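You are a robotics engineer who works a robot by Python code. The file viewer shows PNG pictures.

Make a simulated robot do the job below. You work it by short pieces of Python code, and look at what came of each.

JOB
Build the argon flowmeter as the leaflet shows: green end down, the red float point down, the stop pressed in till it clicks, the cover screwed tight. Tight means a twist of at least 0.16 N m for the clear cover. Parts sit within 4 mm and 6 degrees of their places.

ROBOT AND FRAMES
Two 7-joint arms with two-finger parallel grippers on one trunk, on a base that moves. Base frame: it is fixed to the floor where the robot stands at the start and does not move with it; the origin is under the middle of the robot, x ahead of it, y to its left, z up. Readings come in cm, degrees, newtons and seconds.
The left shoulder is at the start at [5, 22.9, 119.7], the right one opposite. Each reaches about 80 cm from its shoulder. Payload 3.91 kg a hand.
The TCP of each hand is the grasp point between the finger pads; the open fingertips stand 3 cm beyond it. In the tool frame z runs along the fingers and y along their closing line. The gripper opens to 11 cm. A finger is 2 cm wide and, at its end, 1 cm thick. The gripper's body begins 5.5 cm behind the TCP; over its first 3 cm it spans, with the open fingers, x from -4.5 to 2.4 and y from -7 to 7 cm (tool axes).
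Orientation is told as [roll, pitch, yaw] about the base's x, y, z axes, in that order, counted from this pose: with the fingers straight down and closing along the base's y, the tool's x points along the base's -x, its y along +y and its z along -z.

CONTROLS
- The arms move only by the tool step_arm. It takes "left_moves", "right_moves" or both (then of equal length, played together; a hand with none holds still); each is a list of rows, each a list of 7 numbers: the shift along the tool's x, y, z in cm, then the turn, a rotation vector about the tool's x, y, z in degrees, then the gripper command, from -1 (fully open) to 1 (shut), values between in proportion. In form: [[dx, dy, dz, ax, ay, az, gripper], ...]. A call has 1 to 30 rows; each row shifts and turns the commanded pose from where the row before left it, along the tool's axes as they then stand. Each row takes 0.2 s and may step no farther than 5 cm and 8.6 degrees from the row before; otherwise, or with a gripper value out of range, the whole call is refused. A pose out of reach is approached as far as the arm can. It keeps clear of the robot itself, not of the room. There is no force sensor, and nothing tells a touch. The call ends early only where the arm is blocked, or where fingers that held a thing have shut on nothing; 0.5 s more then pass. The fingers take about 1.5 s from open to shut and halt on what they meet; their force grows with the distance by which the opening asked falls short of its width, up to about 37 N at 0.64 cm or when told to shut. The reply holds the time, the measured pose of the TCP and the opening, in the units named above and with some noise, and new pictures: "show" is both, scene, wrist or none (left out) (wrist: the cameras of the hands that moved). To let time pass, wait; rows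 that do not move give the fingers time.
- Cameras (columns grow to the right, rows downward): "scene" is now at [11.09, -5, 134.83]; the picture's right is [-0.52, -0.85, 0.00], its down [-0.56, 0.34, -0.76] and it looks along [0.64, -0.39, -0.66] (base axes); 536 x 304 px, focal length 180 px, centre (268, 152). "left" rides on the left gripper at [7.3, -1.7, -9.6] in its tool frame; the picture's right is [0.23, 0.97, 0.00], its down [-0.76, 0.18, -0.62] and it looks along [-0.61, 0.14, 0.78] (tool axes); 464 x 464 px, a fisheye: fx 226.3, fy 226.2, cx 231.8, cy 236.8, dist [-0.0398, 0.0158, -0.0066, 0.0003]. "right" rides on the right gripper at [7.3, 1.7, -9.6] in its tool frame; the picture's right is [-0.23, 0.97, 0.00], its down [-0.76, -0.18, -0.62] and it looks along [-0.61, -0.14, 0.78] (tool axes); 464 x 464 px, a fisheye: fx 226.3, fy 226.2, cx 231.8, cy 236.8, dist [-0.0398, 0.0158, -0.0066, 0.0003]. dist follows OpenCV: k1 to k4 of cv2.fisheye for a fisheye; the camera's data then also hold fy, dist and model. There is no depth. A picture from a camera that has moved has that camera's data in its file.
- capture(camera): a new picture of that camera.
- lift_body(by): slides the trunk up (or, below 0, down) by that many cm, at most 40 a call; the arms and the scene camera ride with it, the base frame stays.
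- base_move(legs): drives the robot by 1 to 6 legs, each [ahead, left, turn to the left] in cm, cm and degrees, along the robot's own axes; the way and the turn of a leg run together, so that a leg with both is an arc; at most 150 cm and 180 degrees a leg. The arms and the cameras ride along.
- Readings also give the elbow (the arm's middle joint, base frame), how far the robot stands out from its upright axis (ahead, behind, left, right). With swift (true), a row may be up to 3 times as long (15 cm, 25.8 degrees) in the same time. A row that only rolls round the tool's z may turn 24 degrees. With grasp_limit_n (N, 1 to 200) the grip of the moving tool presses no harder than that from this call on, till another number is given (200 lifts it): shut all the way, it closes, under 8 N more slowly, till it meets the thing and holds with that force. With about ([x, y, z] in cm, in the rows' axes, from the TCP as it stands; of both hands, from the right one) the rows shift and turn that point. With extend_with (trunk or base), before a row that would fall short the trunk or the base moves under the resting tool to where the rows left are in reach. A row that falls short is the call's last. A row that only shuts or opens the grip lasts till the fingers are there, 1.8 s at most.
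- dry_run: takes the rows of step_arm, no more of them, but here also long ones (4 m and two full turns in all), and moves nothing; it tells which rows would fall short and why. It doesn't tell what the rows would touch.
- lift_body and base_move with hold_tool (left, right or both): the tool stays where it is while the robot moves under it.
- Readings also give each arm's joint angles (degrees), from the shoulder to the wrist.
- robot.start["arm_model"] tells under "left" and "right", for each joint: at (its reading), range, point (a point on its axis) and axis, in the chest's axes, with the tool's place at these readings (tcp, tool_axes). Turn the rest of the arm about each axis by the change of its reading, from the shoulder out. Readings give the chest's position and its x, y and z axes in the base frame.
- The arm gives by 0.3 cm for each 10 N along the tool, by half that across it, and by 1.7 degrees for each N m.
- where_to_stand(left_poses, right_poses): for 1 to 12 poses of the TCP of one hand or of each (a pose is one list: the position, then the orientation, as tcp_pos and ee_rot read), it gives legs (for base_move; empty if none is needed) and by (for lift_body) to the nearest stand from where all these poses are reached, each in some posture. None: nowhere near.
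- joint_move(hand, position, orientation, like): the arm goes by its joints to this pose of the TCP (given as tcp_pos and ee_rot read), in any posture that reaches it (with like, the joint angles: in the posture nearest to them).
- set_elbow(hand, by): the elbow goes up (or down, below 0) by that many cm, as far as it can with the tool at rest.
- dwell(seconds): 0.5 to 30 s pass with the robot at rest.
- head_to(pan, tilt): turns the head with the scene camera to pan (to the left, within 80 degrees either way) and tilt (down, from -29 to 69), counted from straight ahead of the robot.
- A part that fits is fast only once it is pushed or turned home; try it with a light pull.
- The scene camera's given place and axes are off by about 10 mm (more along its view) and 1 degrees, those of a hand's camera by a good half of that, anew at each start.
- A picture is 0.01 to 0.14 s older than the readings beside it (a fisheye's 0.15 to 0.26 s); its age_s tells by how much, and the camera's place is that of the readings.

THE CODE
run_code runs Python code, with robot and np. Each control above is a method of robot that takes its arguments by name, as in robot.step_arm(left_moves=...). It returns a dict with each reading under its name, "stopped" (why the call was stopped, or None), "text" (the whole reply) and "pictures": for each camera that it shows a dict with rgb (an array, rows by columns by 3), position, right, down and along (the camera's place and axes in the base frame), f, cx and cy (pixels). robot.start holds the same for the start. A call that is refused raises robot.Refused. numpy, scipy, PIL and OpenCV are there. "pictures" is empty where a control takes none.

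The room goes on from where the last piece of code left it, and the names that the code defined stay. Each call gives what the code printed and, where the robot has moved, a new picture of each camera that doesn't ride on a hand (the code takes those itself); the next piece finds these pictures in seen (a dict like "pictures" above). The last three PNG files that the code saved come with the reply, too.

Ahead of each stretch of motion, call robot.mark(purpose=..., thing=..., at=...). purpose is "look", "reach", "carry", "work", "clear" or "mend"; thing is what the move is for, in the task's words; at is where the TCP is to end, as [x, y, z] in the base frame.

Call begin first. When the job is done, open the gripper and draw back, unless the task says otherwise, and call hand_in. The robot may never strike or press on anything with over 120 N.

Request:
begin()

```text
The code runs in /workdir/runs/start0.
clock: 0.0
left_tcp_pos: [34.94, -4.92, 120.75]
left_ee_rot: [-0.1, 0.0, 0.0]
left_width: 11.0
left_joint angles: [111.2, 5.5, -75.9, 91.3, -67.7, 104.6, -88.6]
left_elbow: [33.63, 23.79, 131.36]
right_tcp_pos: [30.03, -44.58, 112.9]
right_ee_rot: [0.0, 0.0, 0.0]
right_width: 11.02
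right_joint angles: [45.8, 102.6, -28.1, 116.9, -73.6, 102.1, -159.0]
right_elbow: [2.21, -53.26, 124.82]
trunk travel left (down, up): [-41.7, 8.6]
robot x, y, heading: [-0.0, 0.2, 0.1]
stands out: [40.7, 29.5, 29.5, 59.8]
chest position: [0.09, 0.02, 119.64]
chest axes: [[1.0, 0.0, 0.0], [0.0, 1.0, 0.0], [0.0, 0.0, 1.0]]
head pan, tilt: [-31.5, 41.0]
at 0 s; pictures: scene
```

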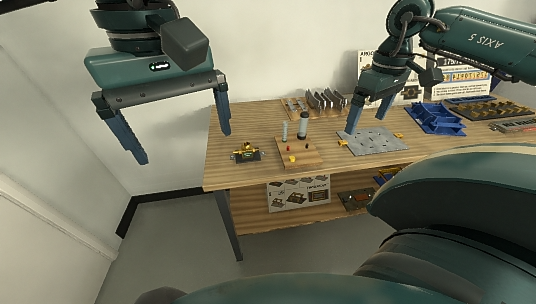

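```python
from PIL import Image
import cv2, json
print(robot.start.keys())
print(robot.start['text'])
print(robot.start['arm_model'])
def save(im,name,scale=1,box=None):
    I=Image.fromarray(np.asarray(im).astype(np.uint8))
    if box: I=I.crop(box)
    I=I.resize((int(I.width*scale),int(I.height*scale)),Image.BICUBIC)
    I.save(name)
P={}
for c in ['scene','left','right']:
    r=robot.capture(camera=c)
    P[c]=r['pictures'][c]
    print(c,{k:v for k,v in P[c].items() if k!='rgb'})
save(P['scene']['rgb'],'s.png',3)
save(P['left']['rgb'],'l.png',2)
save(P['right']['rgb'],'r.png',2)
```

```text
dict_keys(['stopped', 'text', 'clock', 'left_tcp_pos', 'left_ee_rot', 'left_width', 'left_joint angles', 'left_elbow', 'right_tcp_pos', 'right_ee_rot', 'right_width', 'right_joint angles', 'right_elbow', 'trunk travel left (down, up)', 'robot x, y, heading', 'stands out', 'chest position', 'chest axes', 'head pan, tilt', 'pictures', 'arm_model'])
clock: 0.0
left_tcp_pos: [34.94, -4.92, 120.75]
left_ee_rot: [-0.1, 0.0, 0.0]
left_width: 11.0
left_joint angles: [111.2, 5.5, -75.9, 91.3, -67.7, 104.6, -88.6]
left_elbow: [33.63, 23.79, 131.36]
right_tcp_pos: [30.03, -44.58, 112.9]
right_ee_rot: [0.0, 0.0, 0.0]
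right_width: 11.02
right_joint angles: [45.8, 102.6, -28.1, 116.9, -73.6, 102.1, -159.0]
right_elbow: [2.21, -53.26, 124.82]
trunk travel left (down, up): [-41.7, 8.6]
robot x, y, heading: [-0.0, 0.2, 0.1]
stands out: [40.7, 29.5, 29.5, 59.8]
chest position: [0.09, 0.02, 119.64]
chest axes: [[1.0, 0.0, 0.0], [0.0, 1.0, 0.0], [0.0, 0.0, 1.0]]
head pan, tilt: [-31.5, 41.0]
{'left': {'at': [111.22, 5.47, -75.86, 91.35, -67.75, 104.62, -88.57], 'range': [[-66.0, 170.0], [-23.0, 147.0], [-147.0, 147.0], [2.0, 144.0], [-164.0, 164.0], [-115.0, 115.0], [-172.0, 172.0]], 'point': [[5.0, 16.46, 0.0], [5.0, 22.9, 0.0], [13.63, 23.79, 3.35], [33.76, 23.93, 11.69], [35.39, 14.79, 14.85], [34.9, -4.95, 20.0], [34.9, -4.95, 14.5]], 'axis': [[0.0, -1.0, 0.0], [-0.3619, 0.0, 0.9322], [-0.928, -0.0954, -0.3602], [0.3726, -0.2432, -0.8955], [0.024, 0.9672, -0.2527], [0.9997, -0.0248, -0.0001], [0.0001, 0.0002, 1.0]], 'slides': [False, False, False, False, False, False, False], 'tcp': [34.9, -4.95, 1.0], 'tool_axes': [[-1.0, -0.0002, 0.0001], [-0.0002, 1.0, -0.0002], [-0.0001, -0.0002, -1.0]]}, 'right': {'at': [45.8, 102.58, -28.08, 116.92, -73.56, 102.11, -158.99], 'range': [[-66.0, 170.0], [-23.0, 147.0], [-147.0, 147.0], [2.0, 144.0], [-164.0, 164.0], [-115.0, 115.0], [-172.0, 172.0]], 'point': [[5.0, -16.46, 0.0], [5.0, -22.9, 0.0], [3.55, -31.98, 1.41], [2.05, -53.36, 5.33], [11.39, -51.83, 7.9], [30.01, -44.68, 12.18], [30.01, -44.68, 6.68]], 'axis': [[0.0, -1.0, 0.0], [-0.6971, 0.0, -0.717], [-0.1561, -0.976, 0.1518], [-0.2893, 0.1921, 0.9378], [0.9127, 0.3506, 0.2098], [-0.3585, 0.9335, -0.0001], [0.0001, 0.0, -1.0]], 'slides': [False, False, False, False, False, False, False], 'tcp': [30.01, -44.68, -6.82], 'tool_axes': [[-1.0, 0.0001, -0.0001], [0.0001, 1.0, 0.0], [0.0001, 0.0, -1.0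]]}}
scene {'position': array([ 11.09,  -5.  , 134.83]), 'right': array([-0.5226, -0.8526,  0.    ]), 'down': array([-0.559 ,  0.3427, -0.7551]), 'along': array([ 0.6437, -0.3946, -0.6557]), 'f': 180.1, 'cx': 268.0, 'cy': 152.0, 'age_s': 0.026}
left {'position': array([ 27.56,  -6.66, 130.27]), 'right': array([-0.2271,  0.9739, -0.0013]), 'down': array([0.7614, 0.1784, 0.6232]), 'along': array([ 0.6071,  0.1406, -0.7821]), 'f': 226.3, 'cx': 231.8, 'cy': 236.8, 'fy': 226.2, 'dist': array([-0.0398,  0.0158, -0.0066,  0.0003]), 'model': 'fisheye', 'age_s': 0.219}
right {'position': array([ 22.66, -43.07, 122.42]), 'right': array([0.2262, 0.9741, 0.0029]), 'down': array([ 0.7613, -0.1786,  0.6233]), 'along': array([ 0.6077, -0.1388, -0.782 ]), 'f': 226.3, 'cx': 231.8, 'cy': 236.8, 'fy': 226.2, 'dist': array([-0.0398,  0.0158, -0.0066,  0.0003]), 'model': 'fisheye', 'age_s': 0.225}
at 0 s; pictures: s.png, l.png, r.png
```

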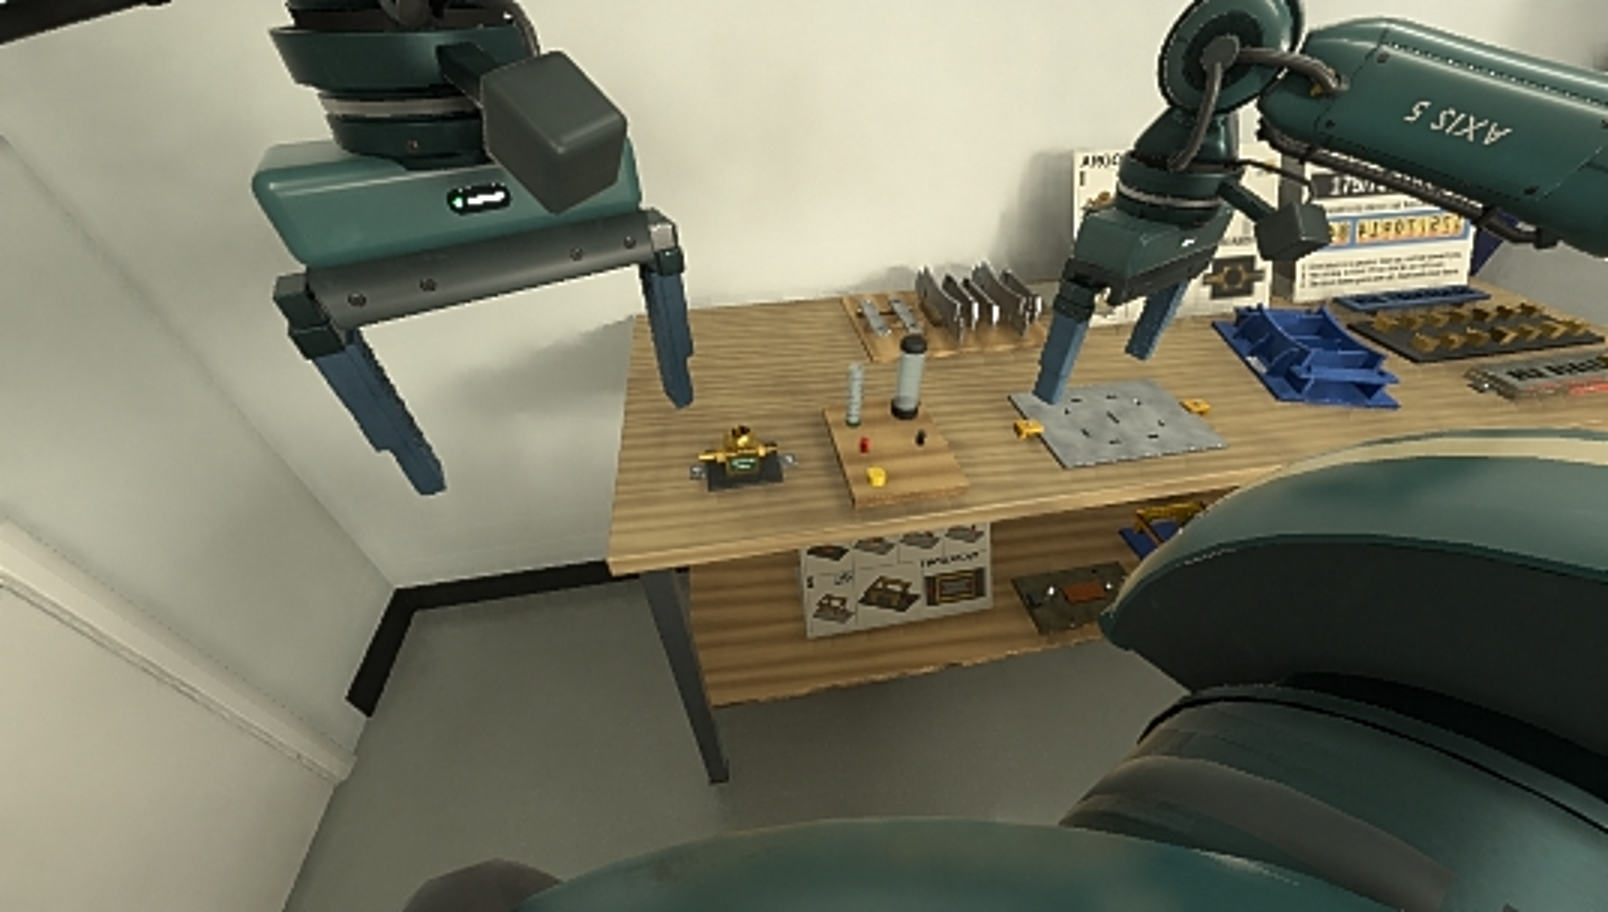

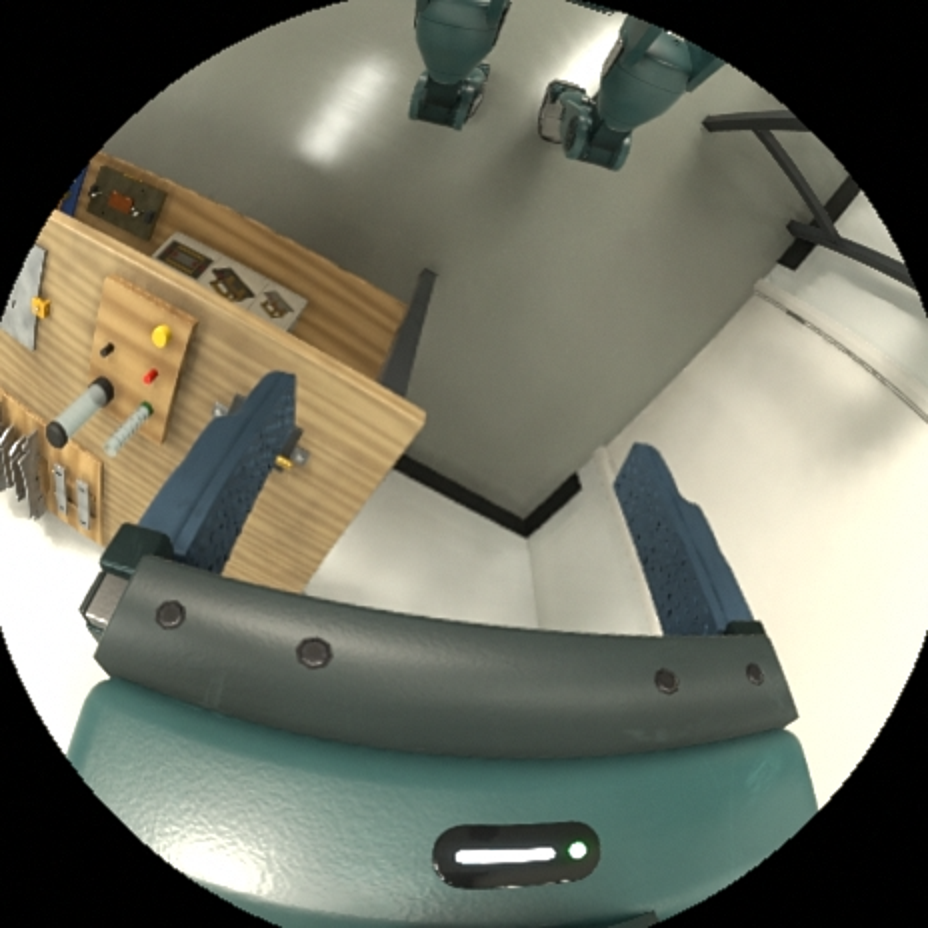

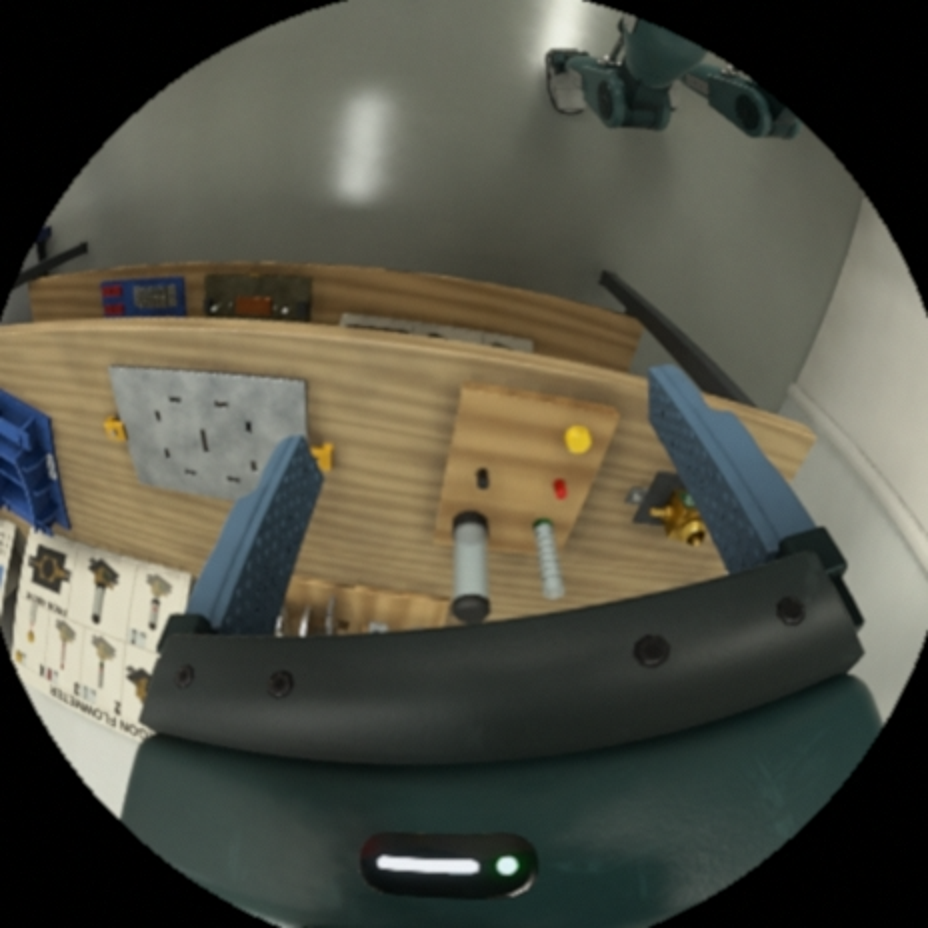

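```python
from scipy.spatial.transform import Rotation as Rot
def ray(p,u,v):
    if p.get('model')=='fisheye':
        K=np.array([[p['f'],0,p['cx']],[0,p['fy'],p['cy']],[0,0,1.]])
        xd=(u-p['cx'])/p['f']; yd=(v-p['cy'])/p['fy']
        td=np.hypot(xd,yd); th=td; k=p['dist']
        for i in range(20):
            f=th*(1+k[0]*th**2+k[1]*th**4+k[2]*th**6+k[3]*th**8)-td
            df=1+3*k[0]*th**2+5*k[1]*th**4+7*k[2]*th**6+9*k[3]*th**8
            th-=f/df
        s=np.sin(th)/max(td,1e-9)
        d=np.array([xd*s,yd*s,np.cos(th)])
    else:
        d=np.array([(u-p['cx'])/p['f'],(v-p['cy'])/p['f'],1.])
    w=d[0]*np.array(p['right'])+d[1]*np.array(p['down'])+d[2]*np.array(p['along'])
    return np.array(p['position'],float),w/np.linalg.norm(w)
def proj(p,X):
    X=np.asarray(X,float); d=X-np.array(p['position'])
    x=d@np.array(p['right']); y=d@np.array(p['down']); z=d@np.array(p['along'])
    if p.get('model')=='fisheye':
        r=np.hypot(x,y); th=np.arctan2(r,z); k=p['dist']
        td=th*(1+k[0]*th**2+k[1]*th**4+k[2]*th**6+k[3]*th**8)
        s=td/np.maximum(r,1e-9)
        return np.stack([p['cx']+p['f']*x*s,p['cy']+p['fy']*y*s],-1)
    return np.stack([p['cx']+p['f']*x/z,p['cy']+p['f']*y/z],-1)
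def tri(obs):
    A=np.zeros((3,3));b=np.zeros(3);R=[]
    for p,u,v in obs:
        o,d=ray(p,u,v); M=np.eye(3)-np.outer(d,d); A+=M;b+=M@o;R.append((o,M))
    X=np.linalg.solve(A,b)
    return X,[round(float(np.linalg.norm(M@(X-o))),2) for o,M in R]
def onz(p,u,v,z):
    o,d=ray(p,u,v); return o+d*(z-o[2])/d[2]
def virt(p,target,fov=30,size=800,up=(0,0,1),img=None):
    # perspective view aimed at target
    o=np.array(p['position'],float); a=np.array(target,float)-o; a/=np.linalg.norm(a)
    r=np.cross(a,np.array(up,float)); r/=np.linalg.norm(r); d=np.cross(a,r)
    f=size/2/np.tan(np.radians(fov/2))
    uu,vv=np.meshgrid(np.arange(size),np.arange(size))
    X=o+((uu-size/2)/f)[...,None]*r+((vv-size/2)/f)[...,None]*d+a
    m=proj(p,X).astype(np.float32)
    im=cv2.remap(np.asarray(p['rgb'] if img is None else img),m[...,0],m[...,1],cv2.INTER_CUBIC)
    return dict(rgb=im,position=o,right=r,down=d,along=a,f=f,cx=size/2,cy=size/2)
def multi(cam,n=6):
    ps=[robot.capture(camera=cam)['pictures'][cam] for i in range(n)]
    p=dict(ps[-1]); p['rgb']=np.clip(np.mean([q['rgb'].astype(np.float32) for q in ps],0)+.5,0,255).astype(np.uint8)
    for k in ['position','right','down','along']: p[k]=np.mean([q[k] for q in ps],0)
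    return p
np.set_printoptions(precision=2,suppress=True)
P0={c:multi(c) for c in ['scene','left','right']}
S,L,Rr=P0['scene'],P0['left'],P0['right']
pts={'yellow':[(876/3,475/3),(161/2,335/2),(578/2,440/2)],
'red':[(864/3,444/3),(150/2,377/2),(560/2,489/2)],
'black':[(921/3,437/3),(107/2,350/2),(482/2,479/2)],
'covertop':[(913/3,342/3),(56/2,434/2),(471/2,609/2)],
'tubetop':[(856/3,366/3),(111/2,449/2),(554/2,595/2)],
'tubebot':[(853/3,423/3),(146/2,409/2),(542/2,523/2)],
'tablecorner':[(608/3,560/3),(425/2,415/2),(815/2,435/2)]}
for k,v in pts.items():
    print(k,*tri([(p,*uv) for p,uv in zip([S,L,Rr],v)]),tri([(p,*uv) for p,uv in zip([L,Rr],v[1:])]))
save(S['rgb'],'s.png',8,(210,90,340,180))
o,d=ray(Rr,45,320)
save(virt(Rr,o+d*50,55,1000)['rgb'],'leaf.png')
o,d=ray(Rr,280,255)
save(virt(Rr,o+d*50,45,1000)['rgb'],'r.png')
```

```text
yellow [ 48.05 -37.85  88.61] [0.67, 0.47, 0.46] (array([ 48.28, -37.77,  87.82]), [0.19, 0.19])
red [ 53.74 -40.17  88.65] [0.62, 0.41, 0.54] (array([ 54.04, -40.12,  87.95]), [0.29, 0.29])
black [ 50.83 -47.61  88.5 ] [0.75, 0.44, 0.59] (array([ 51.11, -47.7 ,  87.62]), [0.26, 0.26])
covertop [ 57.51 -50.34  98.8 ] [0.77, 0.31, 0.49] (array([ 57.56, -50.4 ,  98.28]), [0.1, 0.1])
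tubetop [ 59.69 -42.5   96.78] [0.6, 0.45, 0.2] (array([ 59.96, -42.44,  96.28]), [0.06, 0.06])
tubebot [ 59.4  -42.53  87.53] [0.58, 0.37, 0.63] (array([ 59.7 , -42.51,  86.89]), [0.38, 0.38])
tablecorner [54.81 -5.61 86.17] [0.62, 0.72, 0.14] (array([55.27, -4.97, 85.32]), [0.23, 0.23])
at 0 s; pictures: s.png, leaf.png, r.png
```

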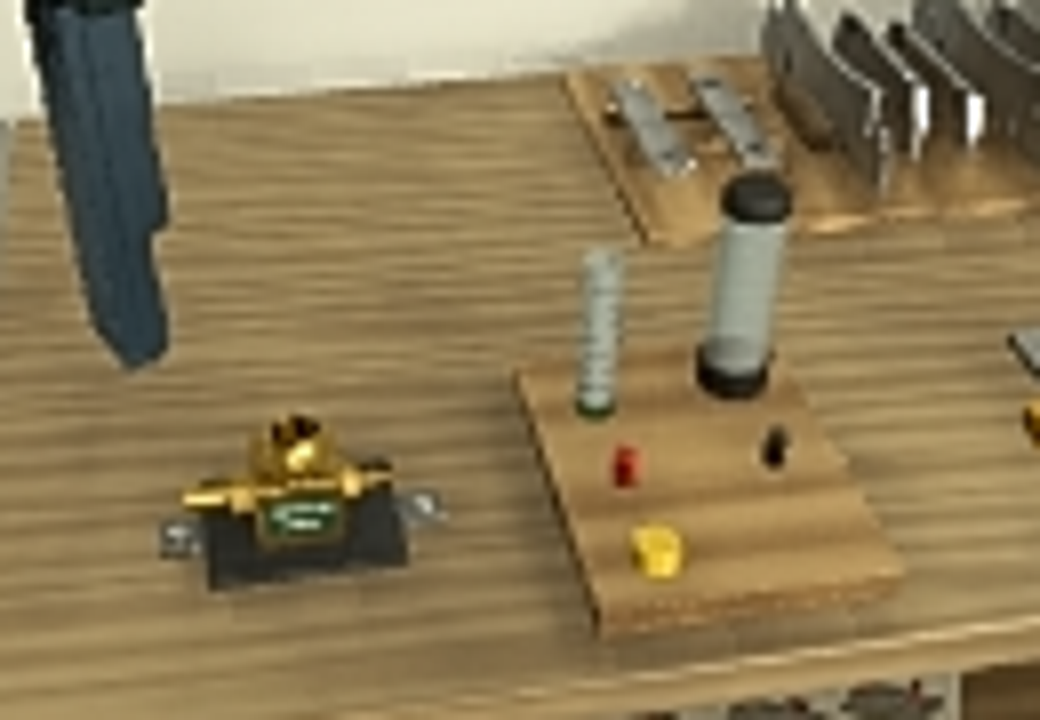

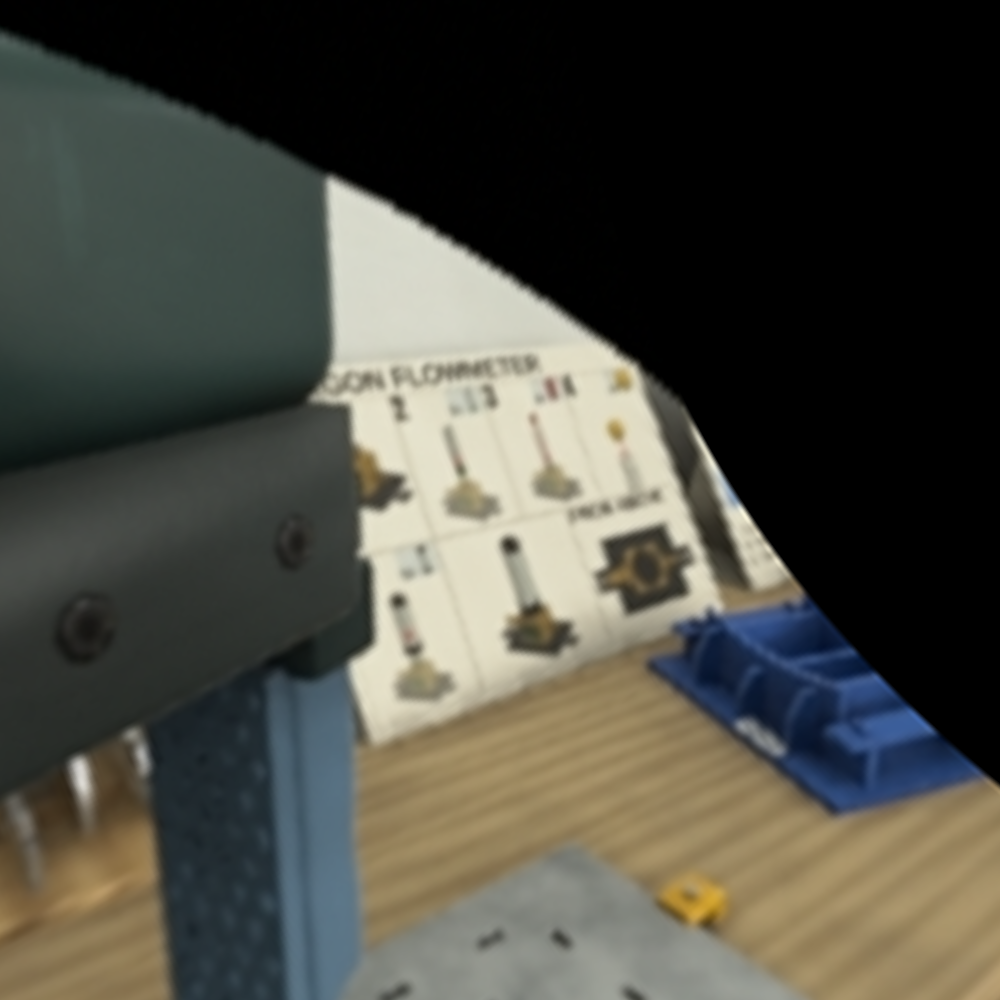

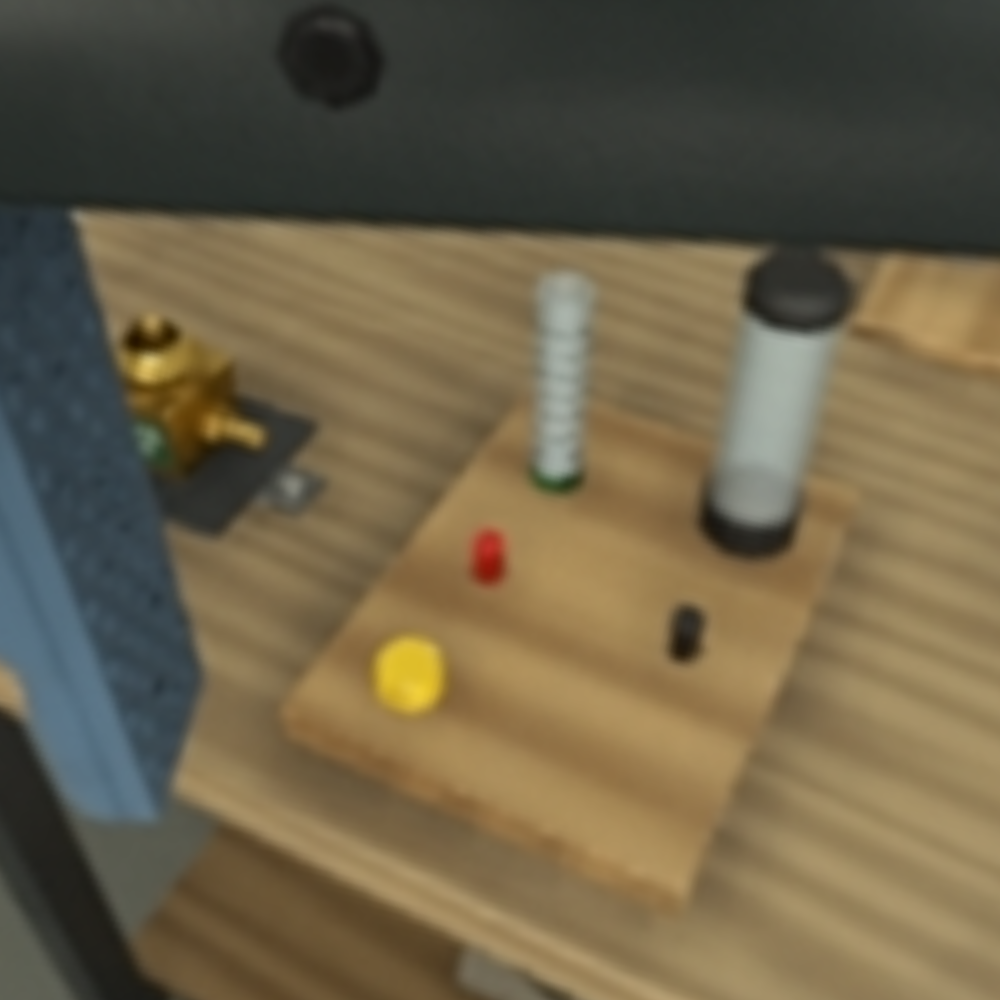

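```python
rs=[robot.capture(camera='right') for i in range(20)]
print(rs[0].keys()); print(rs[0]['text'])
A=np.array([np.r_[r['pictures']['right']['position'],r['pictures']['right']['along']*57.3,r['pictures']['right']['right']*57.3] for r in rs])
print(A.mean(0),A.std(0)*10)
print('noise',np.std([r['pictures']['right']['rgb'][200:260,200:300].astype(float) for r in rs],0).mean())
print('body',tri([(S,210+295/8,90+430/8),(Rr,696/2,537/2)]))
for uv in [(815,435),(640,378),(300,325),(20,328)]:
    print(onz(Rr,uv[0]/2,uv[1]/2,85.3))
print('legfoot',tri([(S,720/3,780/3),(L,430/2,272/2),(Rr,606/2,276/2)]))
print('shelfcorner',tri([(S,712/3,706/3),(L,408/2,305/2),(Rr,640/2,320/2)]))
for uv in [(415,120),(462,125),(570,155),(625,165),(545,135)]:
    print('wheel',onz(L,uv[0]/2,uv[1]/2,8))
r=robot.where_to_stand(right_poses=[[60,-42.5,95,0,0,-20],[62,-24,103,0,0,-20],[57.5,-50.4,97,0,0,-20],[62,-24,118,0,0,-20],[48,-38,90,0,0,-20]])
print(r['text'])
```

```text
dict_keys(['stopped', 'text', 'taken', 'pictures'])
taken
[ 22.66 -43.07 122.42  34.82  -7.95 -44.81  12.96  55.82   0.17] [0. 0. 0. 0. 0. 0. 0. 0. 0.]
noise 5.314682634725251
body (array([ 60.2 , -25.9 ,  92.81]), [0.21, 0.21])
[55.58 -4.89 85.3 ]
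[ 43.94 -30.52  85.3 ]
[ 31.6  -60.06  85.3 ]
[ 15.66 -99.06  85.3 ]
legfoot (array([ 57.63, -10.64,   2.49]), [1.11, 1.2, 0.32])
shelfcorner (array([ 58.37, -12.97,  35.28]), [1.08, 1.06, 0.14])
wheel [ 14.99 -22.24   8.  ]
wheel [ 14.11 -10.36   8.  ]
wheel [14.55 18.15  8.  ]
wheel [11.72 33.06  8.  ]
wheel [11.14 10.48  8.  ]
legs: [[15.0, 0.0, 0.0]]
by: 0.0
at 0 s; pictures: scene
```

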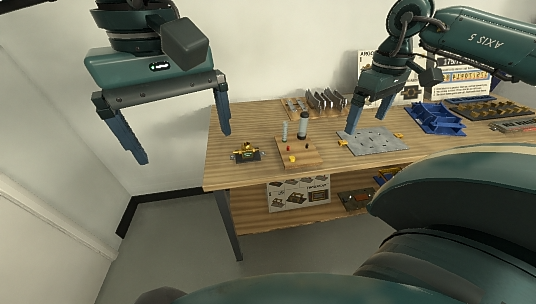

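```python
LOG=[]
def snap(tag,cams=('right',),n=12):
    out={}
    for c in cams:
        p=multi(c,n); p['tag']=tag; p['cam']=c; out[c]=p; LOG.append(p)
    return out
V={}
V['start']=snap('start',('right','left'),16)
robot.mark(purpose='reach',thing='tube with the green end',at=[59.8,-42.5,96.0])
r=robot.base_move(legs=[[15,0,0]])
print(r['text']); last=r
V['b']=snap('b',('right','left','scene'),16)
for c in V['b']: print(c,{k:v for k,v in V['b'][c].items() if k in('position','right','down','along')})
save(V['b']['left']['rgb'],'l.png',2)
save(V['b']['right']['rgb'],'r.png',2)
save(V['b']['scene']['rgb'],'s.png',3)
```

```text
clock: 1.7
left_tcp_pos: [50.11, -4.81, 120.72]
left_ee_rot: [-0.1, 0.0, 0.1]
left_width: 11.0
left_joint angles: [111.2, 5.5, -75.9, 91.4, -67.8, 104.6, -88.6]
left_elbow: [48.64, 23.88, 131.38]
right_tcp_pos: [45.18, -44.59, 112.84]
right_ee_rot: [0.0, 0.0, 0.1]
right_width: 11.02
right_joint angles: [45.8, 102.6, -28.1, 116.9, -73.6, 102.1, -159.0]
right_elbow: [17.17, -53.36, 125.24]
trunk travel left (down, up): [-41.7, 8.6]
robot x, y, heading: [14.89, -0.09, 0.2]
stands out: [40.8, 29.5, 29.5, 59.8]
chest position: [15.16, -0.13, 119.77]
chest axes: [[1.0, 0.0021, -0.0007], [-0.0021, 1.0, 0.0], [0.0007, 0.0, 1.0]]
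head pan, tilt: [-31.5, 41.0]
right {'position': array([ 37.92, -42.98, 122.32]), 'right': array([ 0.22,  0.97, -0.  ]), 'down': array([ 0.76, -0.17,  0.62]), 'along': array([ 0.61, -0.14, -0.78])}
left {'position': array([ 42.82,  -6.59, 130.12]), 'right': array([-0.23,  0.97,  0.  ]), 'down': array([0.76, 0.18, 0.62]), 'along': array([ 0.61,  0.14, -0.78])}
scene {'position': array([ 26.25,  -4.97, 134.82]), 'right': array([-0.52, -0.85,  0.  ]), 'down': array([-0.56,  0.34, -0.75]), 'along': array([ 0.64, -0.39, -0.66])}
at 2 s; pictures: scene, l.png, r.png, s.png
```

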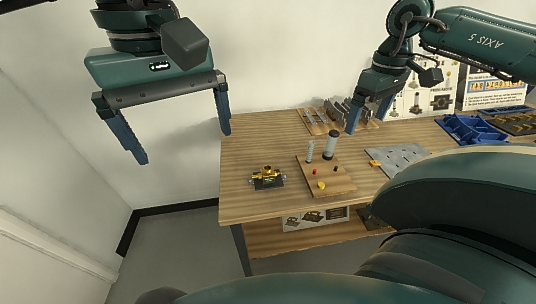

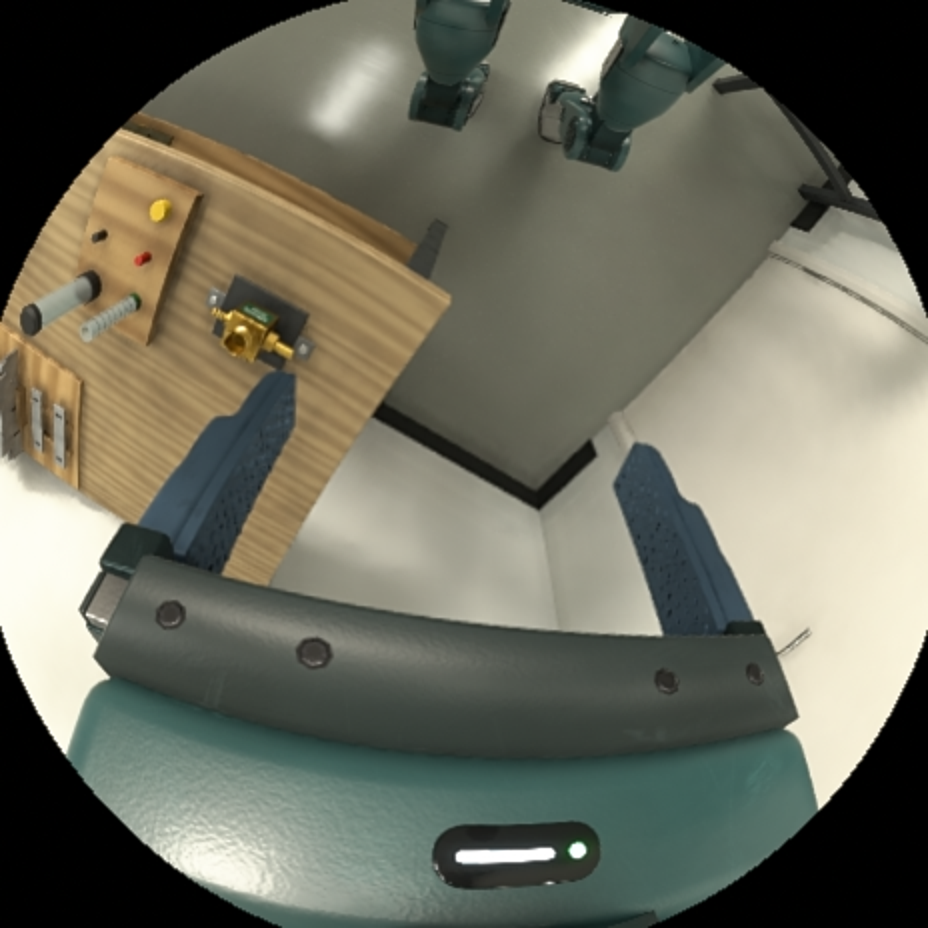

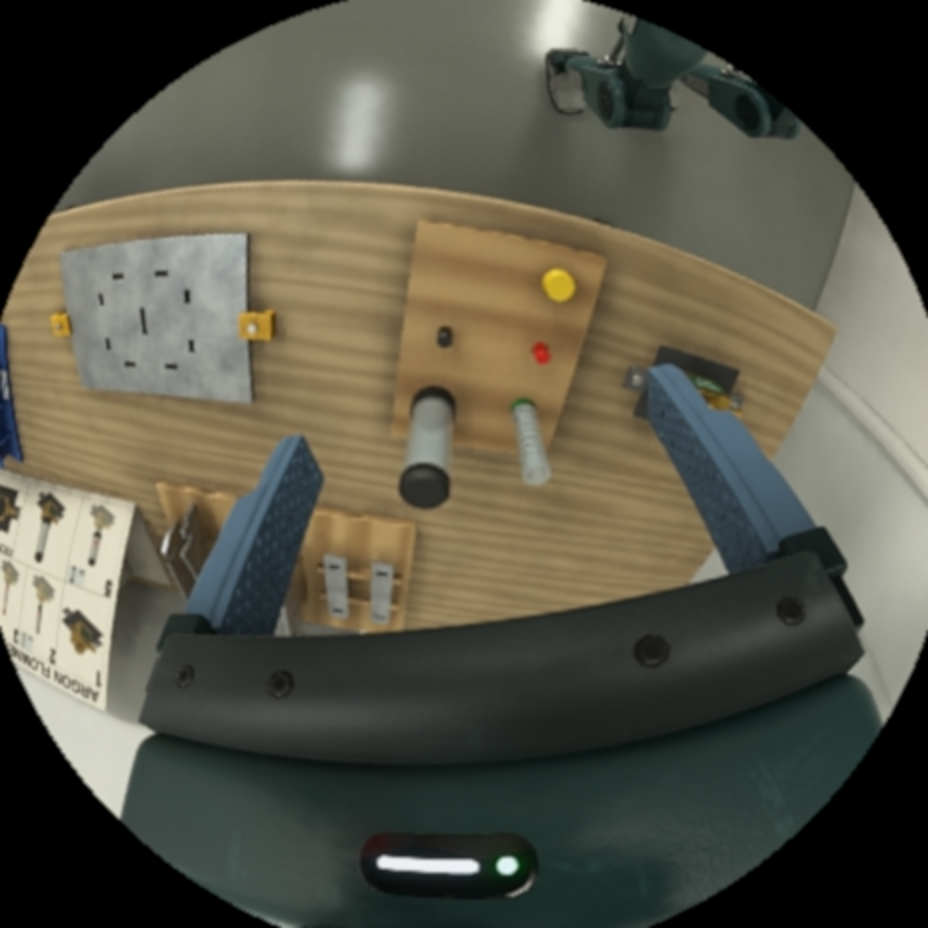

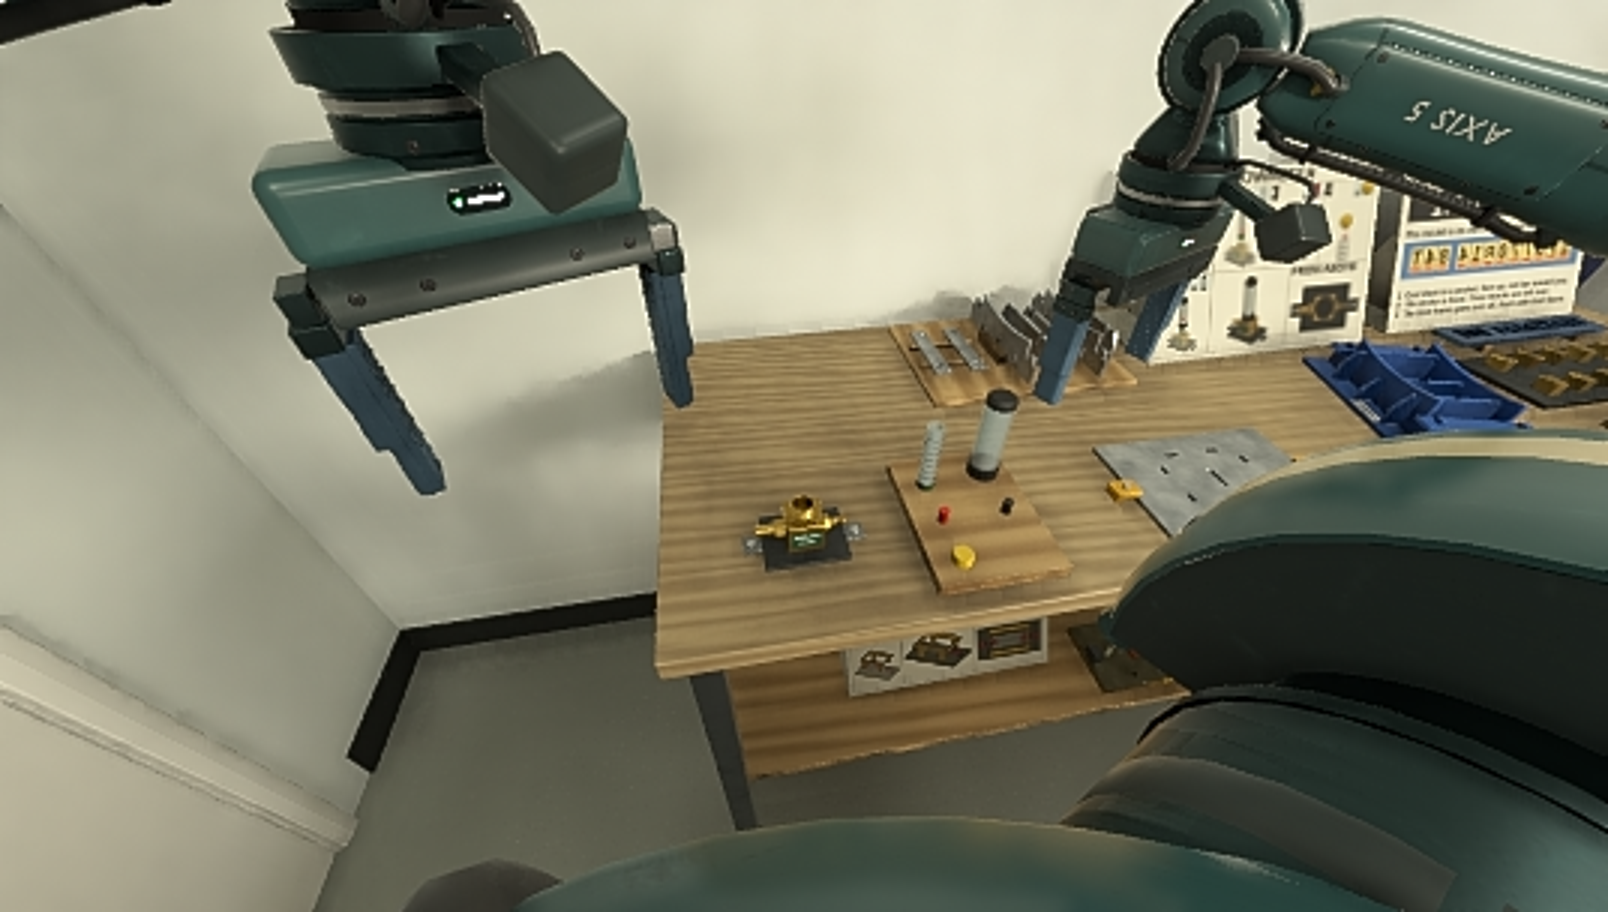

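```python
R0=np.diag([-1.,1,-1])
def Rtool(rpy): return Rot.from_euler('xyz',rpy,degrees=True).as_matrix()@R0
def rpy_of(R): return Rot.from_matrix(R@R0.T).as_euler('xyz',degrees=True)
CMD=dict(p=np.array([45.18,-44.62,112.84]),R=Rtool([0,0,0.1]),w=11.0)
HIST=[]
def g_of(w): return float(np.clip(1-w/5.5,-1,1))
def rows_for(poses):
    p,R=CMD['p'].copy(),CMD['R'].copy(); rows=[]
    for q,Q,w in poses:
        rows.append([*map(float,R.T@(q-p)),*map(float,Rot.from_matrix(R.T@Q).as_rotvec(degrees=True)),g_of(w)])
        p,R=q,Q
    return rows
def play(poses,**kw):
    global last
    r=robot.step_arm(right_moves=rows_for(poses),**kw); last=r
    CMD.update(p=np.array(poses[-1][0],float),R=poses[-1][1],w=poses[-1][2])
    HIST.append((CMD['p'].copy(),rpy_of(CMD['R']),np.array(r['right_tcp_pos']),np.array(r['right_ee_rot']),r['right_width']))
    print('t',r['clock'],'stop',r['stopped'],'cmd',CMD['p'],rpy_of(CMD['R']),'err',np.array(r['right_tcp_pos'])-CMD['p'],(np.array(r['right_ee_rot'])-rpy_of(CMD['R'])+180)%360-180,'w',r['right_width'],'j',r['right_joint angles'])
    return r
def path(pts,rpy=None,w=None,step=3.0,astep=7.0,n=None,wspan=(0,1),rspan=(0,1),ease=True):
    # Bezier path from the commanded pose through control points pts
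    C=np.array([CMD['p']]+[np.array(q,float) for q in pts]); k=len(C)-1
    from math import comb
    t=np.linspace(0,1,400)[:,None]
    B=sum(comb(k,i)*t**i*(1-t)**(k-i)*C[i] for i in range(k+1))
    s=np.r_[0,np.cumsum(np.linalg.norm(np.diff(B,axis=0),axis=1))]+np.linspace(0,1e-9,400)
    r0=rpy_of(CMD['R']); r1=r0 if rpy is None else np.array(rpy,float)
    w0=CMD['w']; w1=w0 if w is None else w
    if n is None: n=int(max(1,np.ceil(1.3*s[-1]/step),np.ceil(1.3*np.linalg.norm(r1-r0)/astep/(rspan[1]-rspan[0]))))
    out=[]
    for i in range(1,n+1):
        u=i/n
        if ease: u=0.5*u+0.5*(0.5-0.5*np.cos(np.pi*u))
        q=np.array([np.interp(u*s[-1],s,B[:,j]) for j in range(3)])
        ur=np.clip((u-rspan[0])/(rspan[1]-rspan[0]),0,1); uw=np.clip((u-wspan[0])/(wspan[1]-wspan[0]),0,1)
        out.append((q,Rtool(r0+(r1-r0)*ur),w0+(w1-w0)*uw))
    return out
def look(tag,cams=('right',),n=16):
    V[tag]=snap(tag,cams,n)
    if 'right' in cams:
        V[tag]['right'].update(cp=CMD['p'].copy(),cR=CMD['R'].copy(),mp=np.array(last['right_tcp_pos']),mr=np.array(last['right_ee_rot']),w=last['right_width'])
    return V[tag]
V['b']['right'].update(cp=CMD['p'].copy(),cR=CMD['R'].copy(),mp=np.array(last['right_tcp_pos']),mr=np.array(last['right_ee_rot']),w=11.02)
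V['start']['right'].update(cp=np.array([30.03,-44.66,112.84]),cR=Rtool([0,0,0]),mp=np.array(robot.start['right_tcp_pos']),mr=np.array(robot.start['right_ee_rot']),w=11.02)
test=[(np.array(q,float),Rtool([0,0,y]),4) for q,y in [([59.8,-42.5,102],-23),([59.8,-42.5,96],-23),([60,-40,107],-23),([60.3,-25.8,107],-23),([60.3,-25.8,100],-23),([57,-40,107],-40),([54,-40,90],-45),([48,-38,90],-23),([57.5,-50.4,98],-23),([60.3,-25.8,118],10),([60.3,-25.8,102],10)]]
print(robot.dry_run(right_moves=rows_for(test))['text'])
play(path([[54.5,-43.3,106.5]],rpy=[0,0,-15],w=6.5))
look('t1')
save(V['t1']['right']['rgb'],'r.png',2)
```

```text
every row is in reach
t 3.2 stop None cmd [ 54.5 -43.3 106.5] [  0.   0. -15.] err [0.1  0.03 0.01] [ 0.  -0.1  0.2] w 6.47 j [50.0, 76.3, -32.7, 104.9, -94.1, 109.5, -141.6]
at 3 s; pictures: scene, r.png
```

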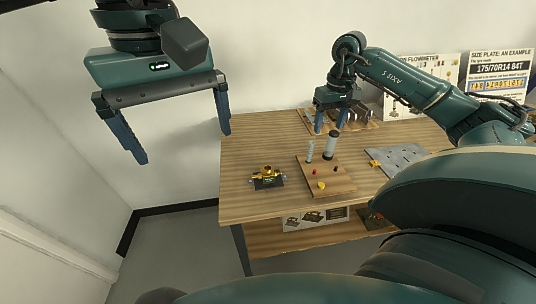

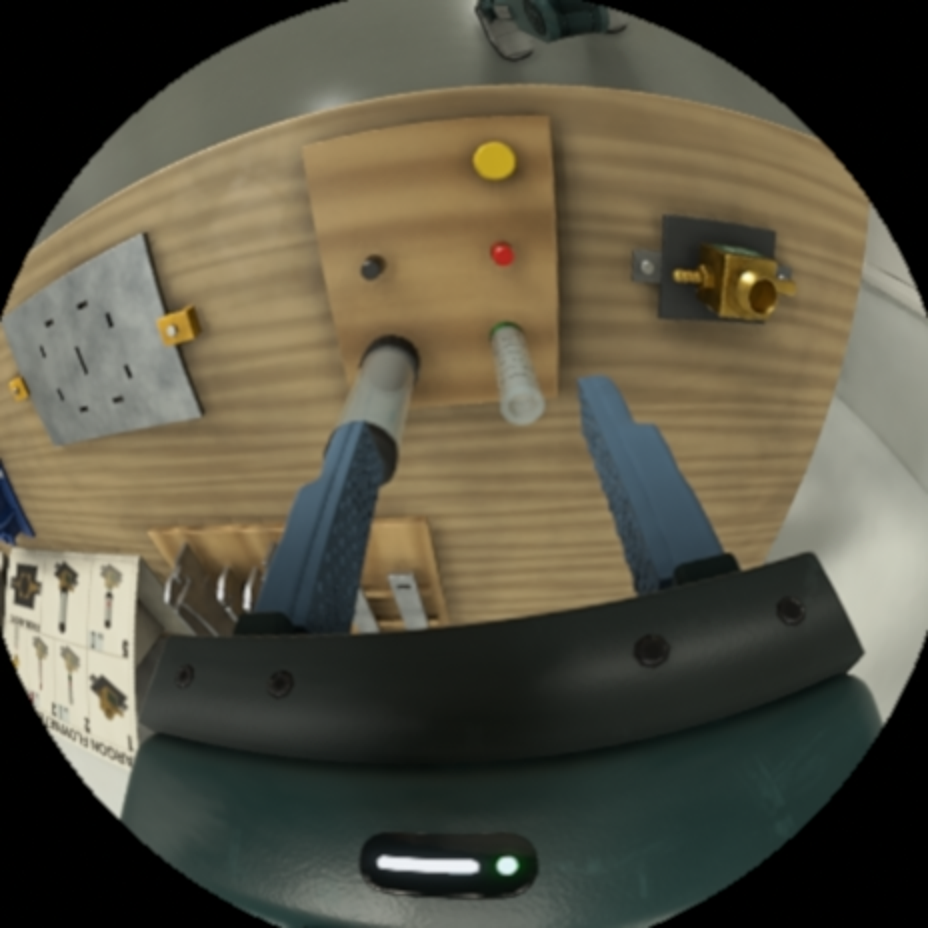

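```python
p=V['t1']['right']
for k,uvs in {'tubetop':[(554,595),(536,472),(522,403)],'tubebot':[(542,523),(523,406),(506,335)],'yellow':[(578,440),(558,285),(494,160)],'red':[(560,493),(542,356),(502,254)]}.items():
    print(k,*tri([(V[t]['right'],u/2-.25,v/2-.25) for t,(u,v) in zip(['start','b','t1'],uvs)]))
o,d=ray(p,35,325)
save(virt(p,o+d*50,55,1000)['rgb'],'leaf.png')
ims=[]
for uv,fov in [((372,143),20),((259,190),20),((251,127),10),((247,80),10)]:
    o,d=ray(p,*uv); ims.append(virt(p,o+d*50,fov,500,up=(1,0,0))['rgb'])
save(np.vstack([np.hstack(ims[:2]),np.hstack(ims[2:])]),'z.png')
q=V['b']['left']; ims=[]
for X,fov in [((60.3,-25.8,90),16),((59.8,-42.5,92),16),((54,-40,88),7),((48.2,-37.8,88),7),((57.5,-50.4,93),16),((51,-47.7,88),7)]:
    ims.append(virt(q,X,fov,450)['rgb'])
save(np.vstack([np.hstack(ims[:3]),np.hstack(ims[3:])]),'z2.png')
```

```text
tubetop [ 58.69 -42.39  97.02] [0.18, 0.18, 0.21]
tubebot [ 59.06 -42.38  86.8 ] [0.12, 0.12, 0.12]
yellow [ 47.92 -37.75  87.88] [0.05, 0.1, 0.15]
red [ 53.46 -40.1   88.64] [0.12, 0.03, 0.16]
at 3 s; pictures: leaf.png, z.png, z2.png
```

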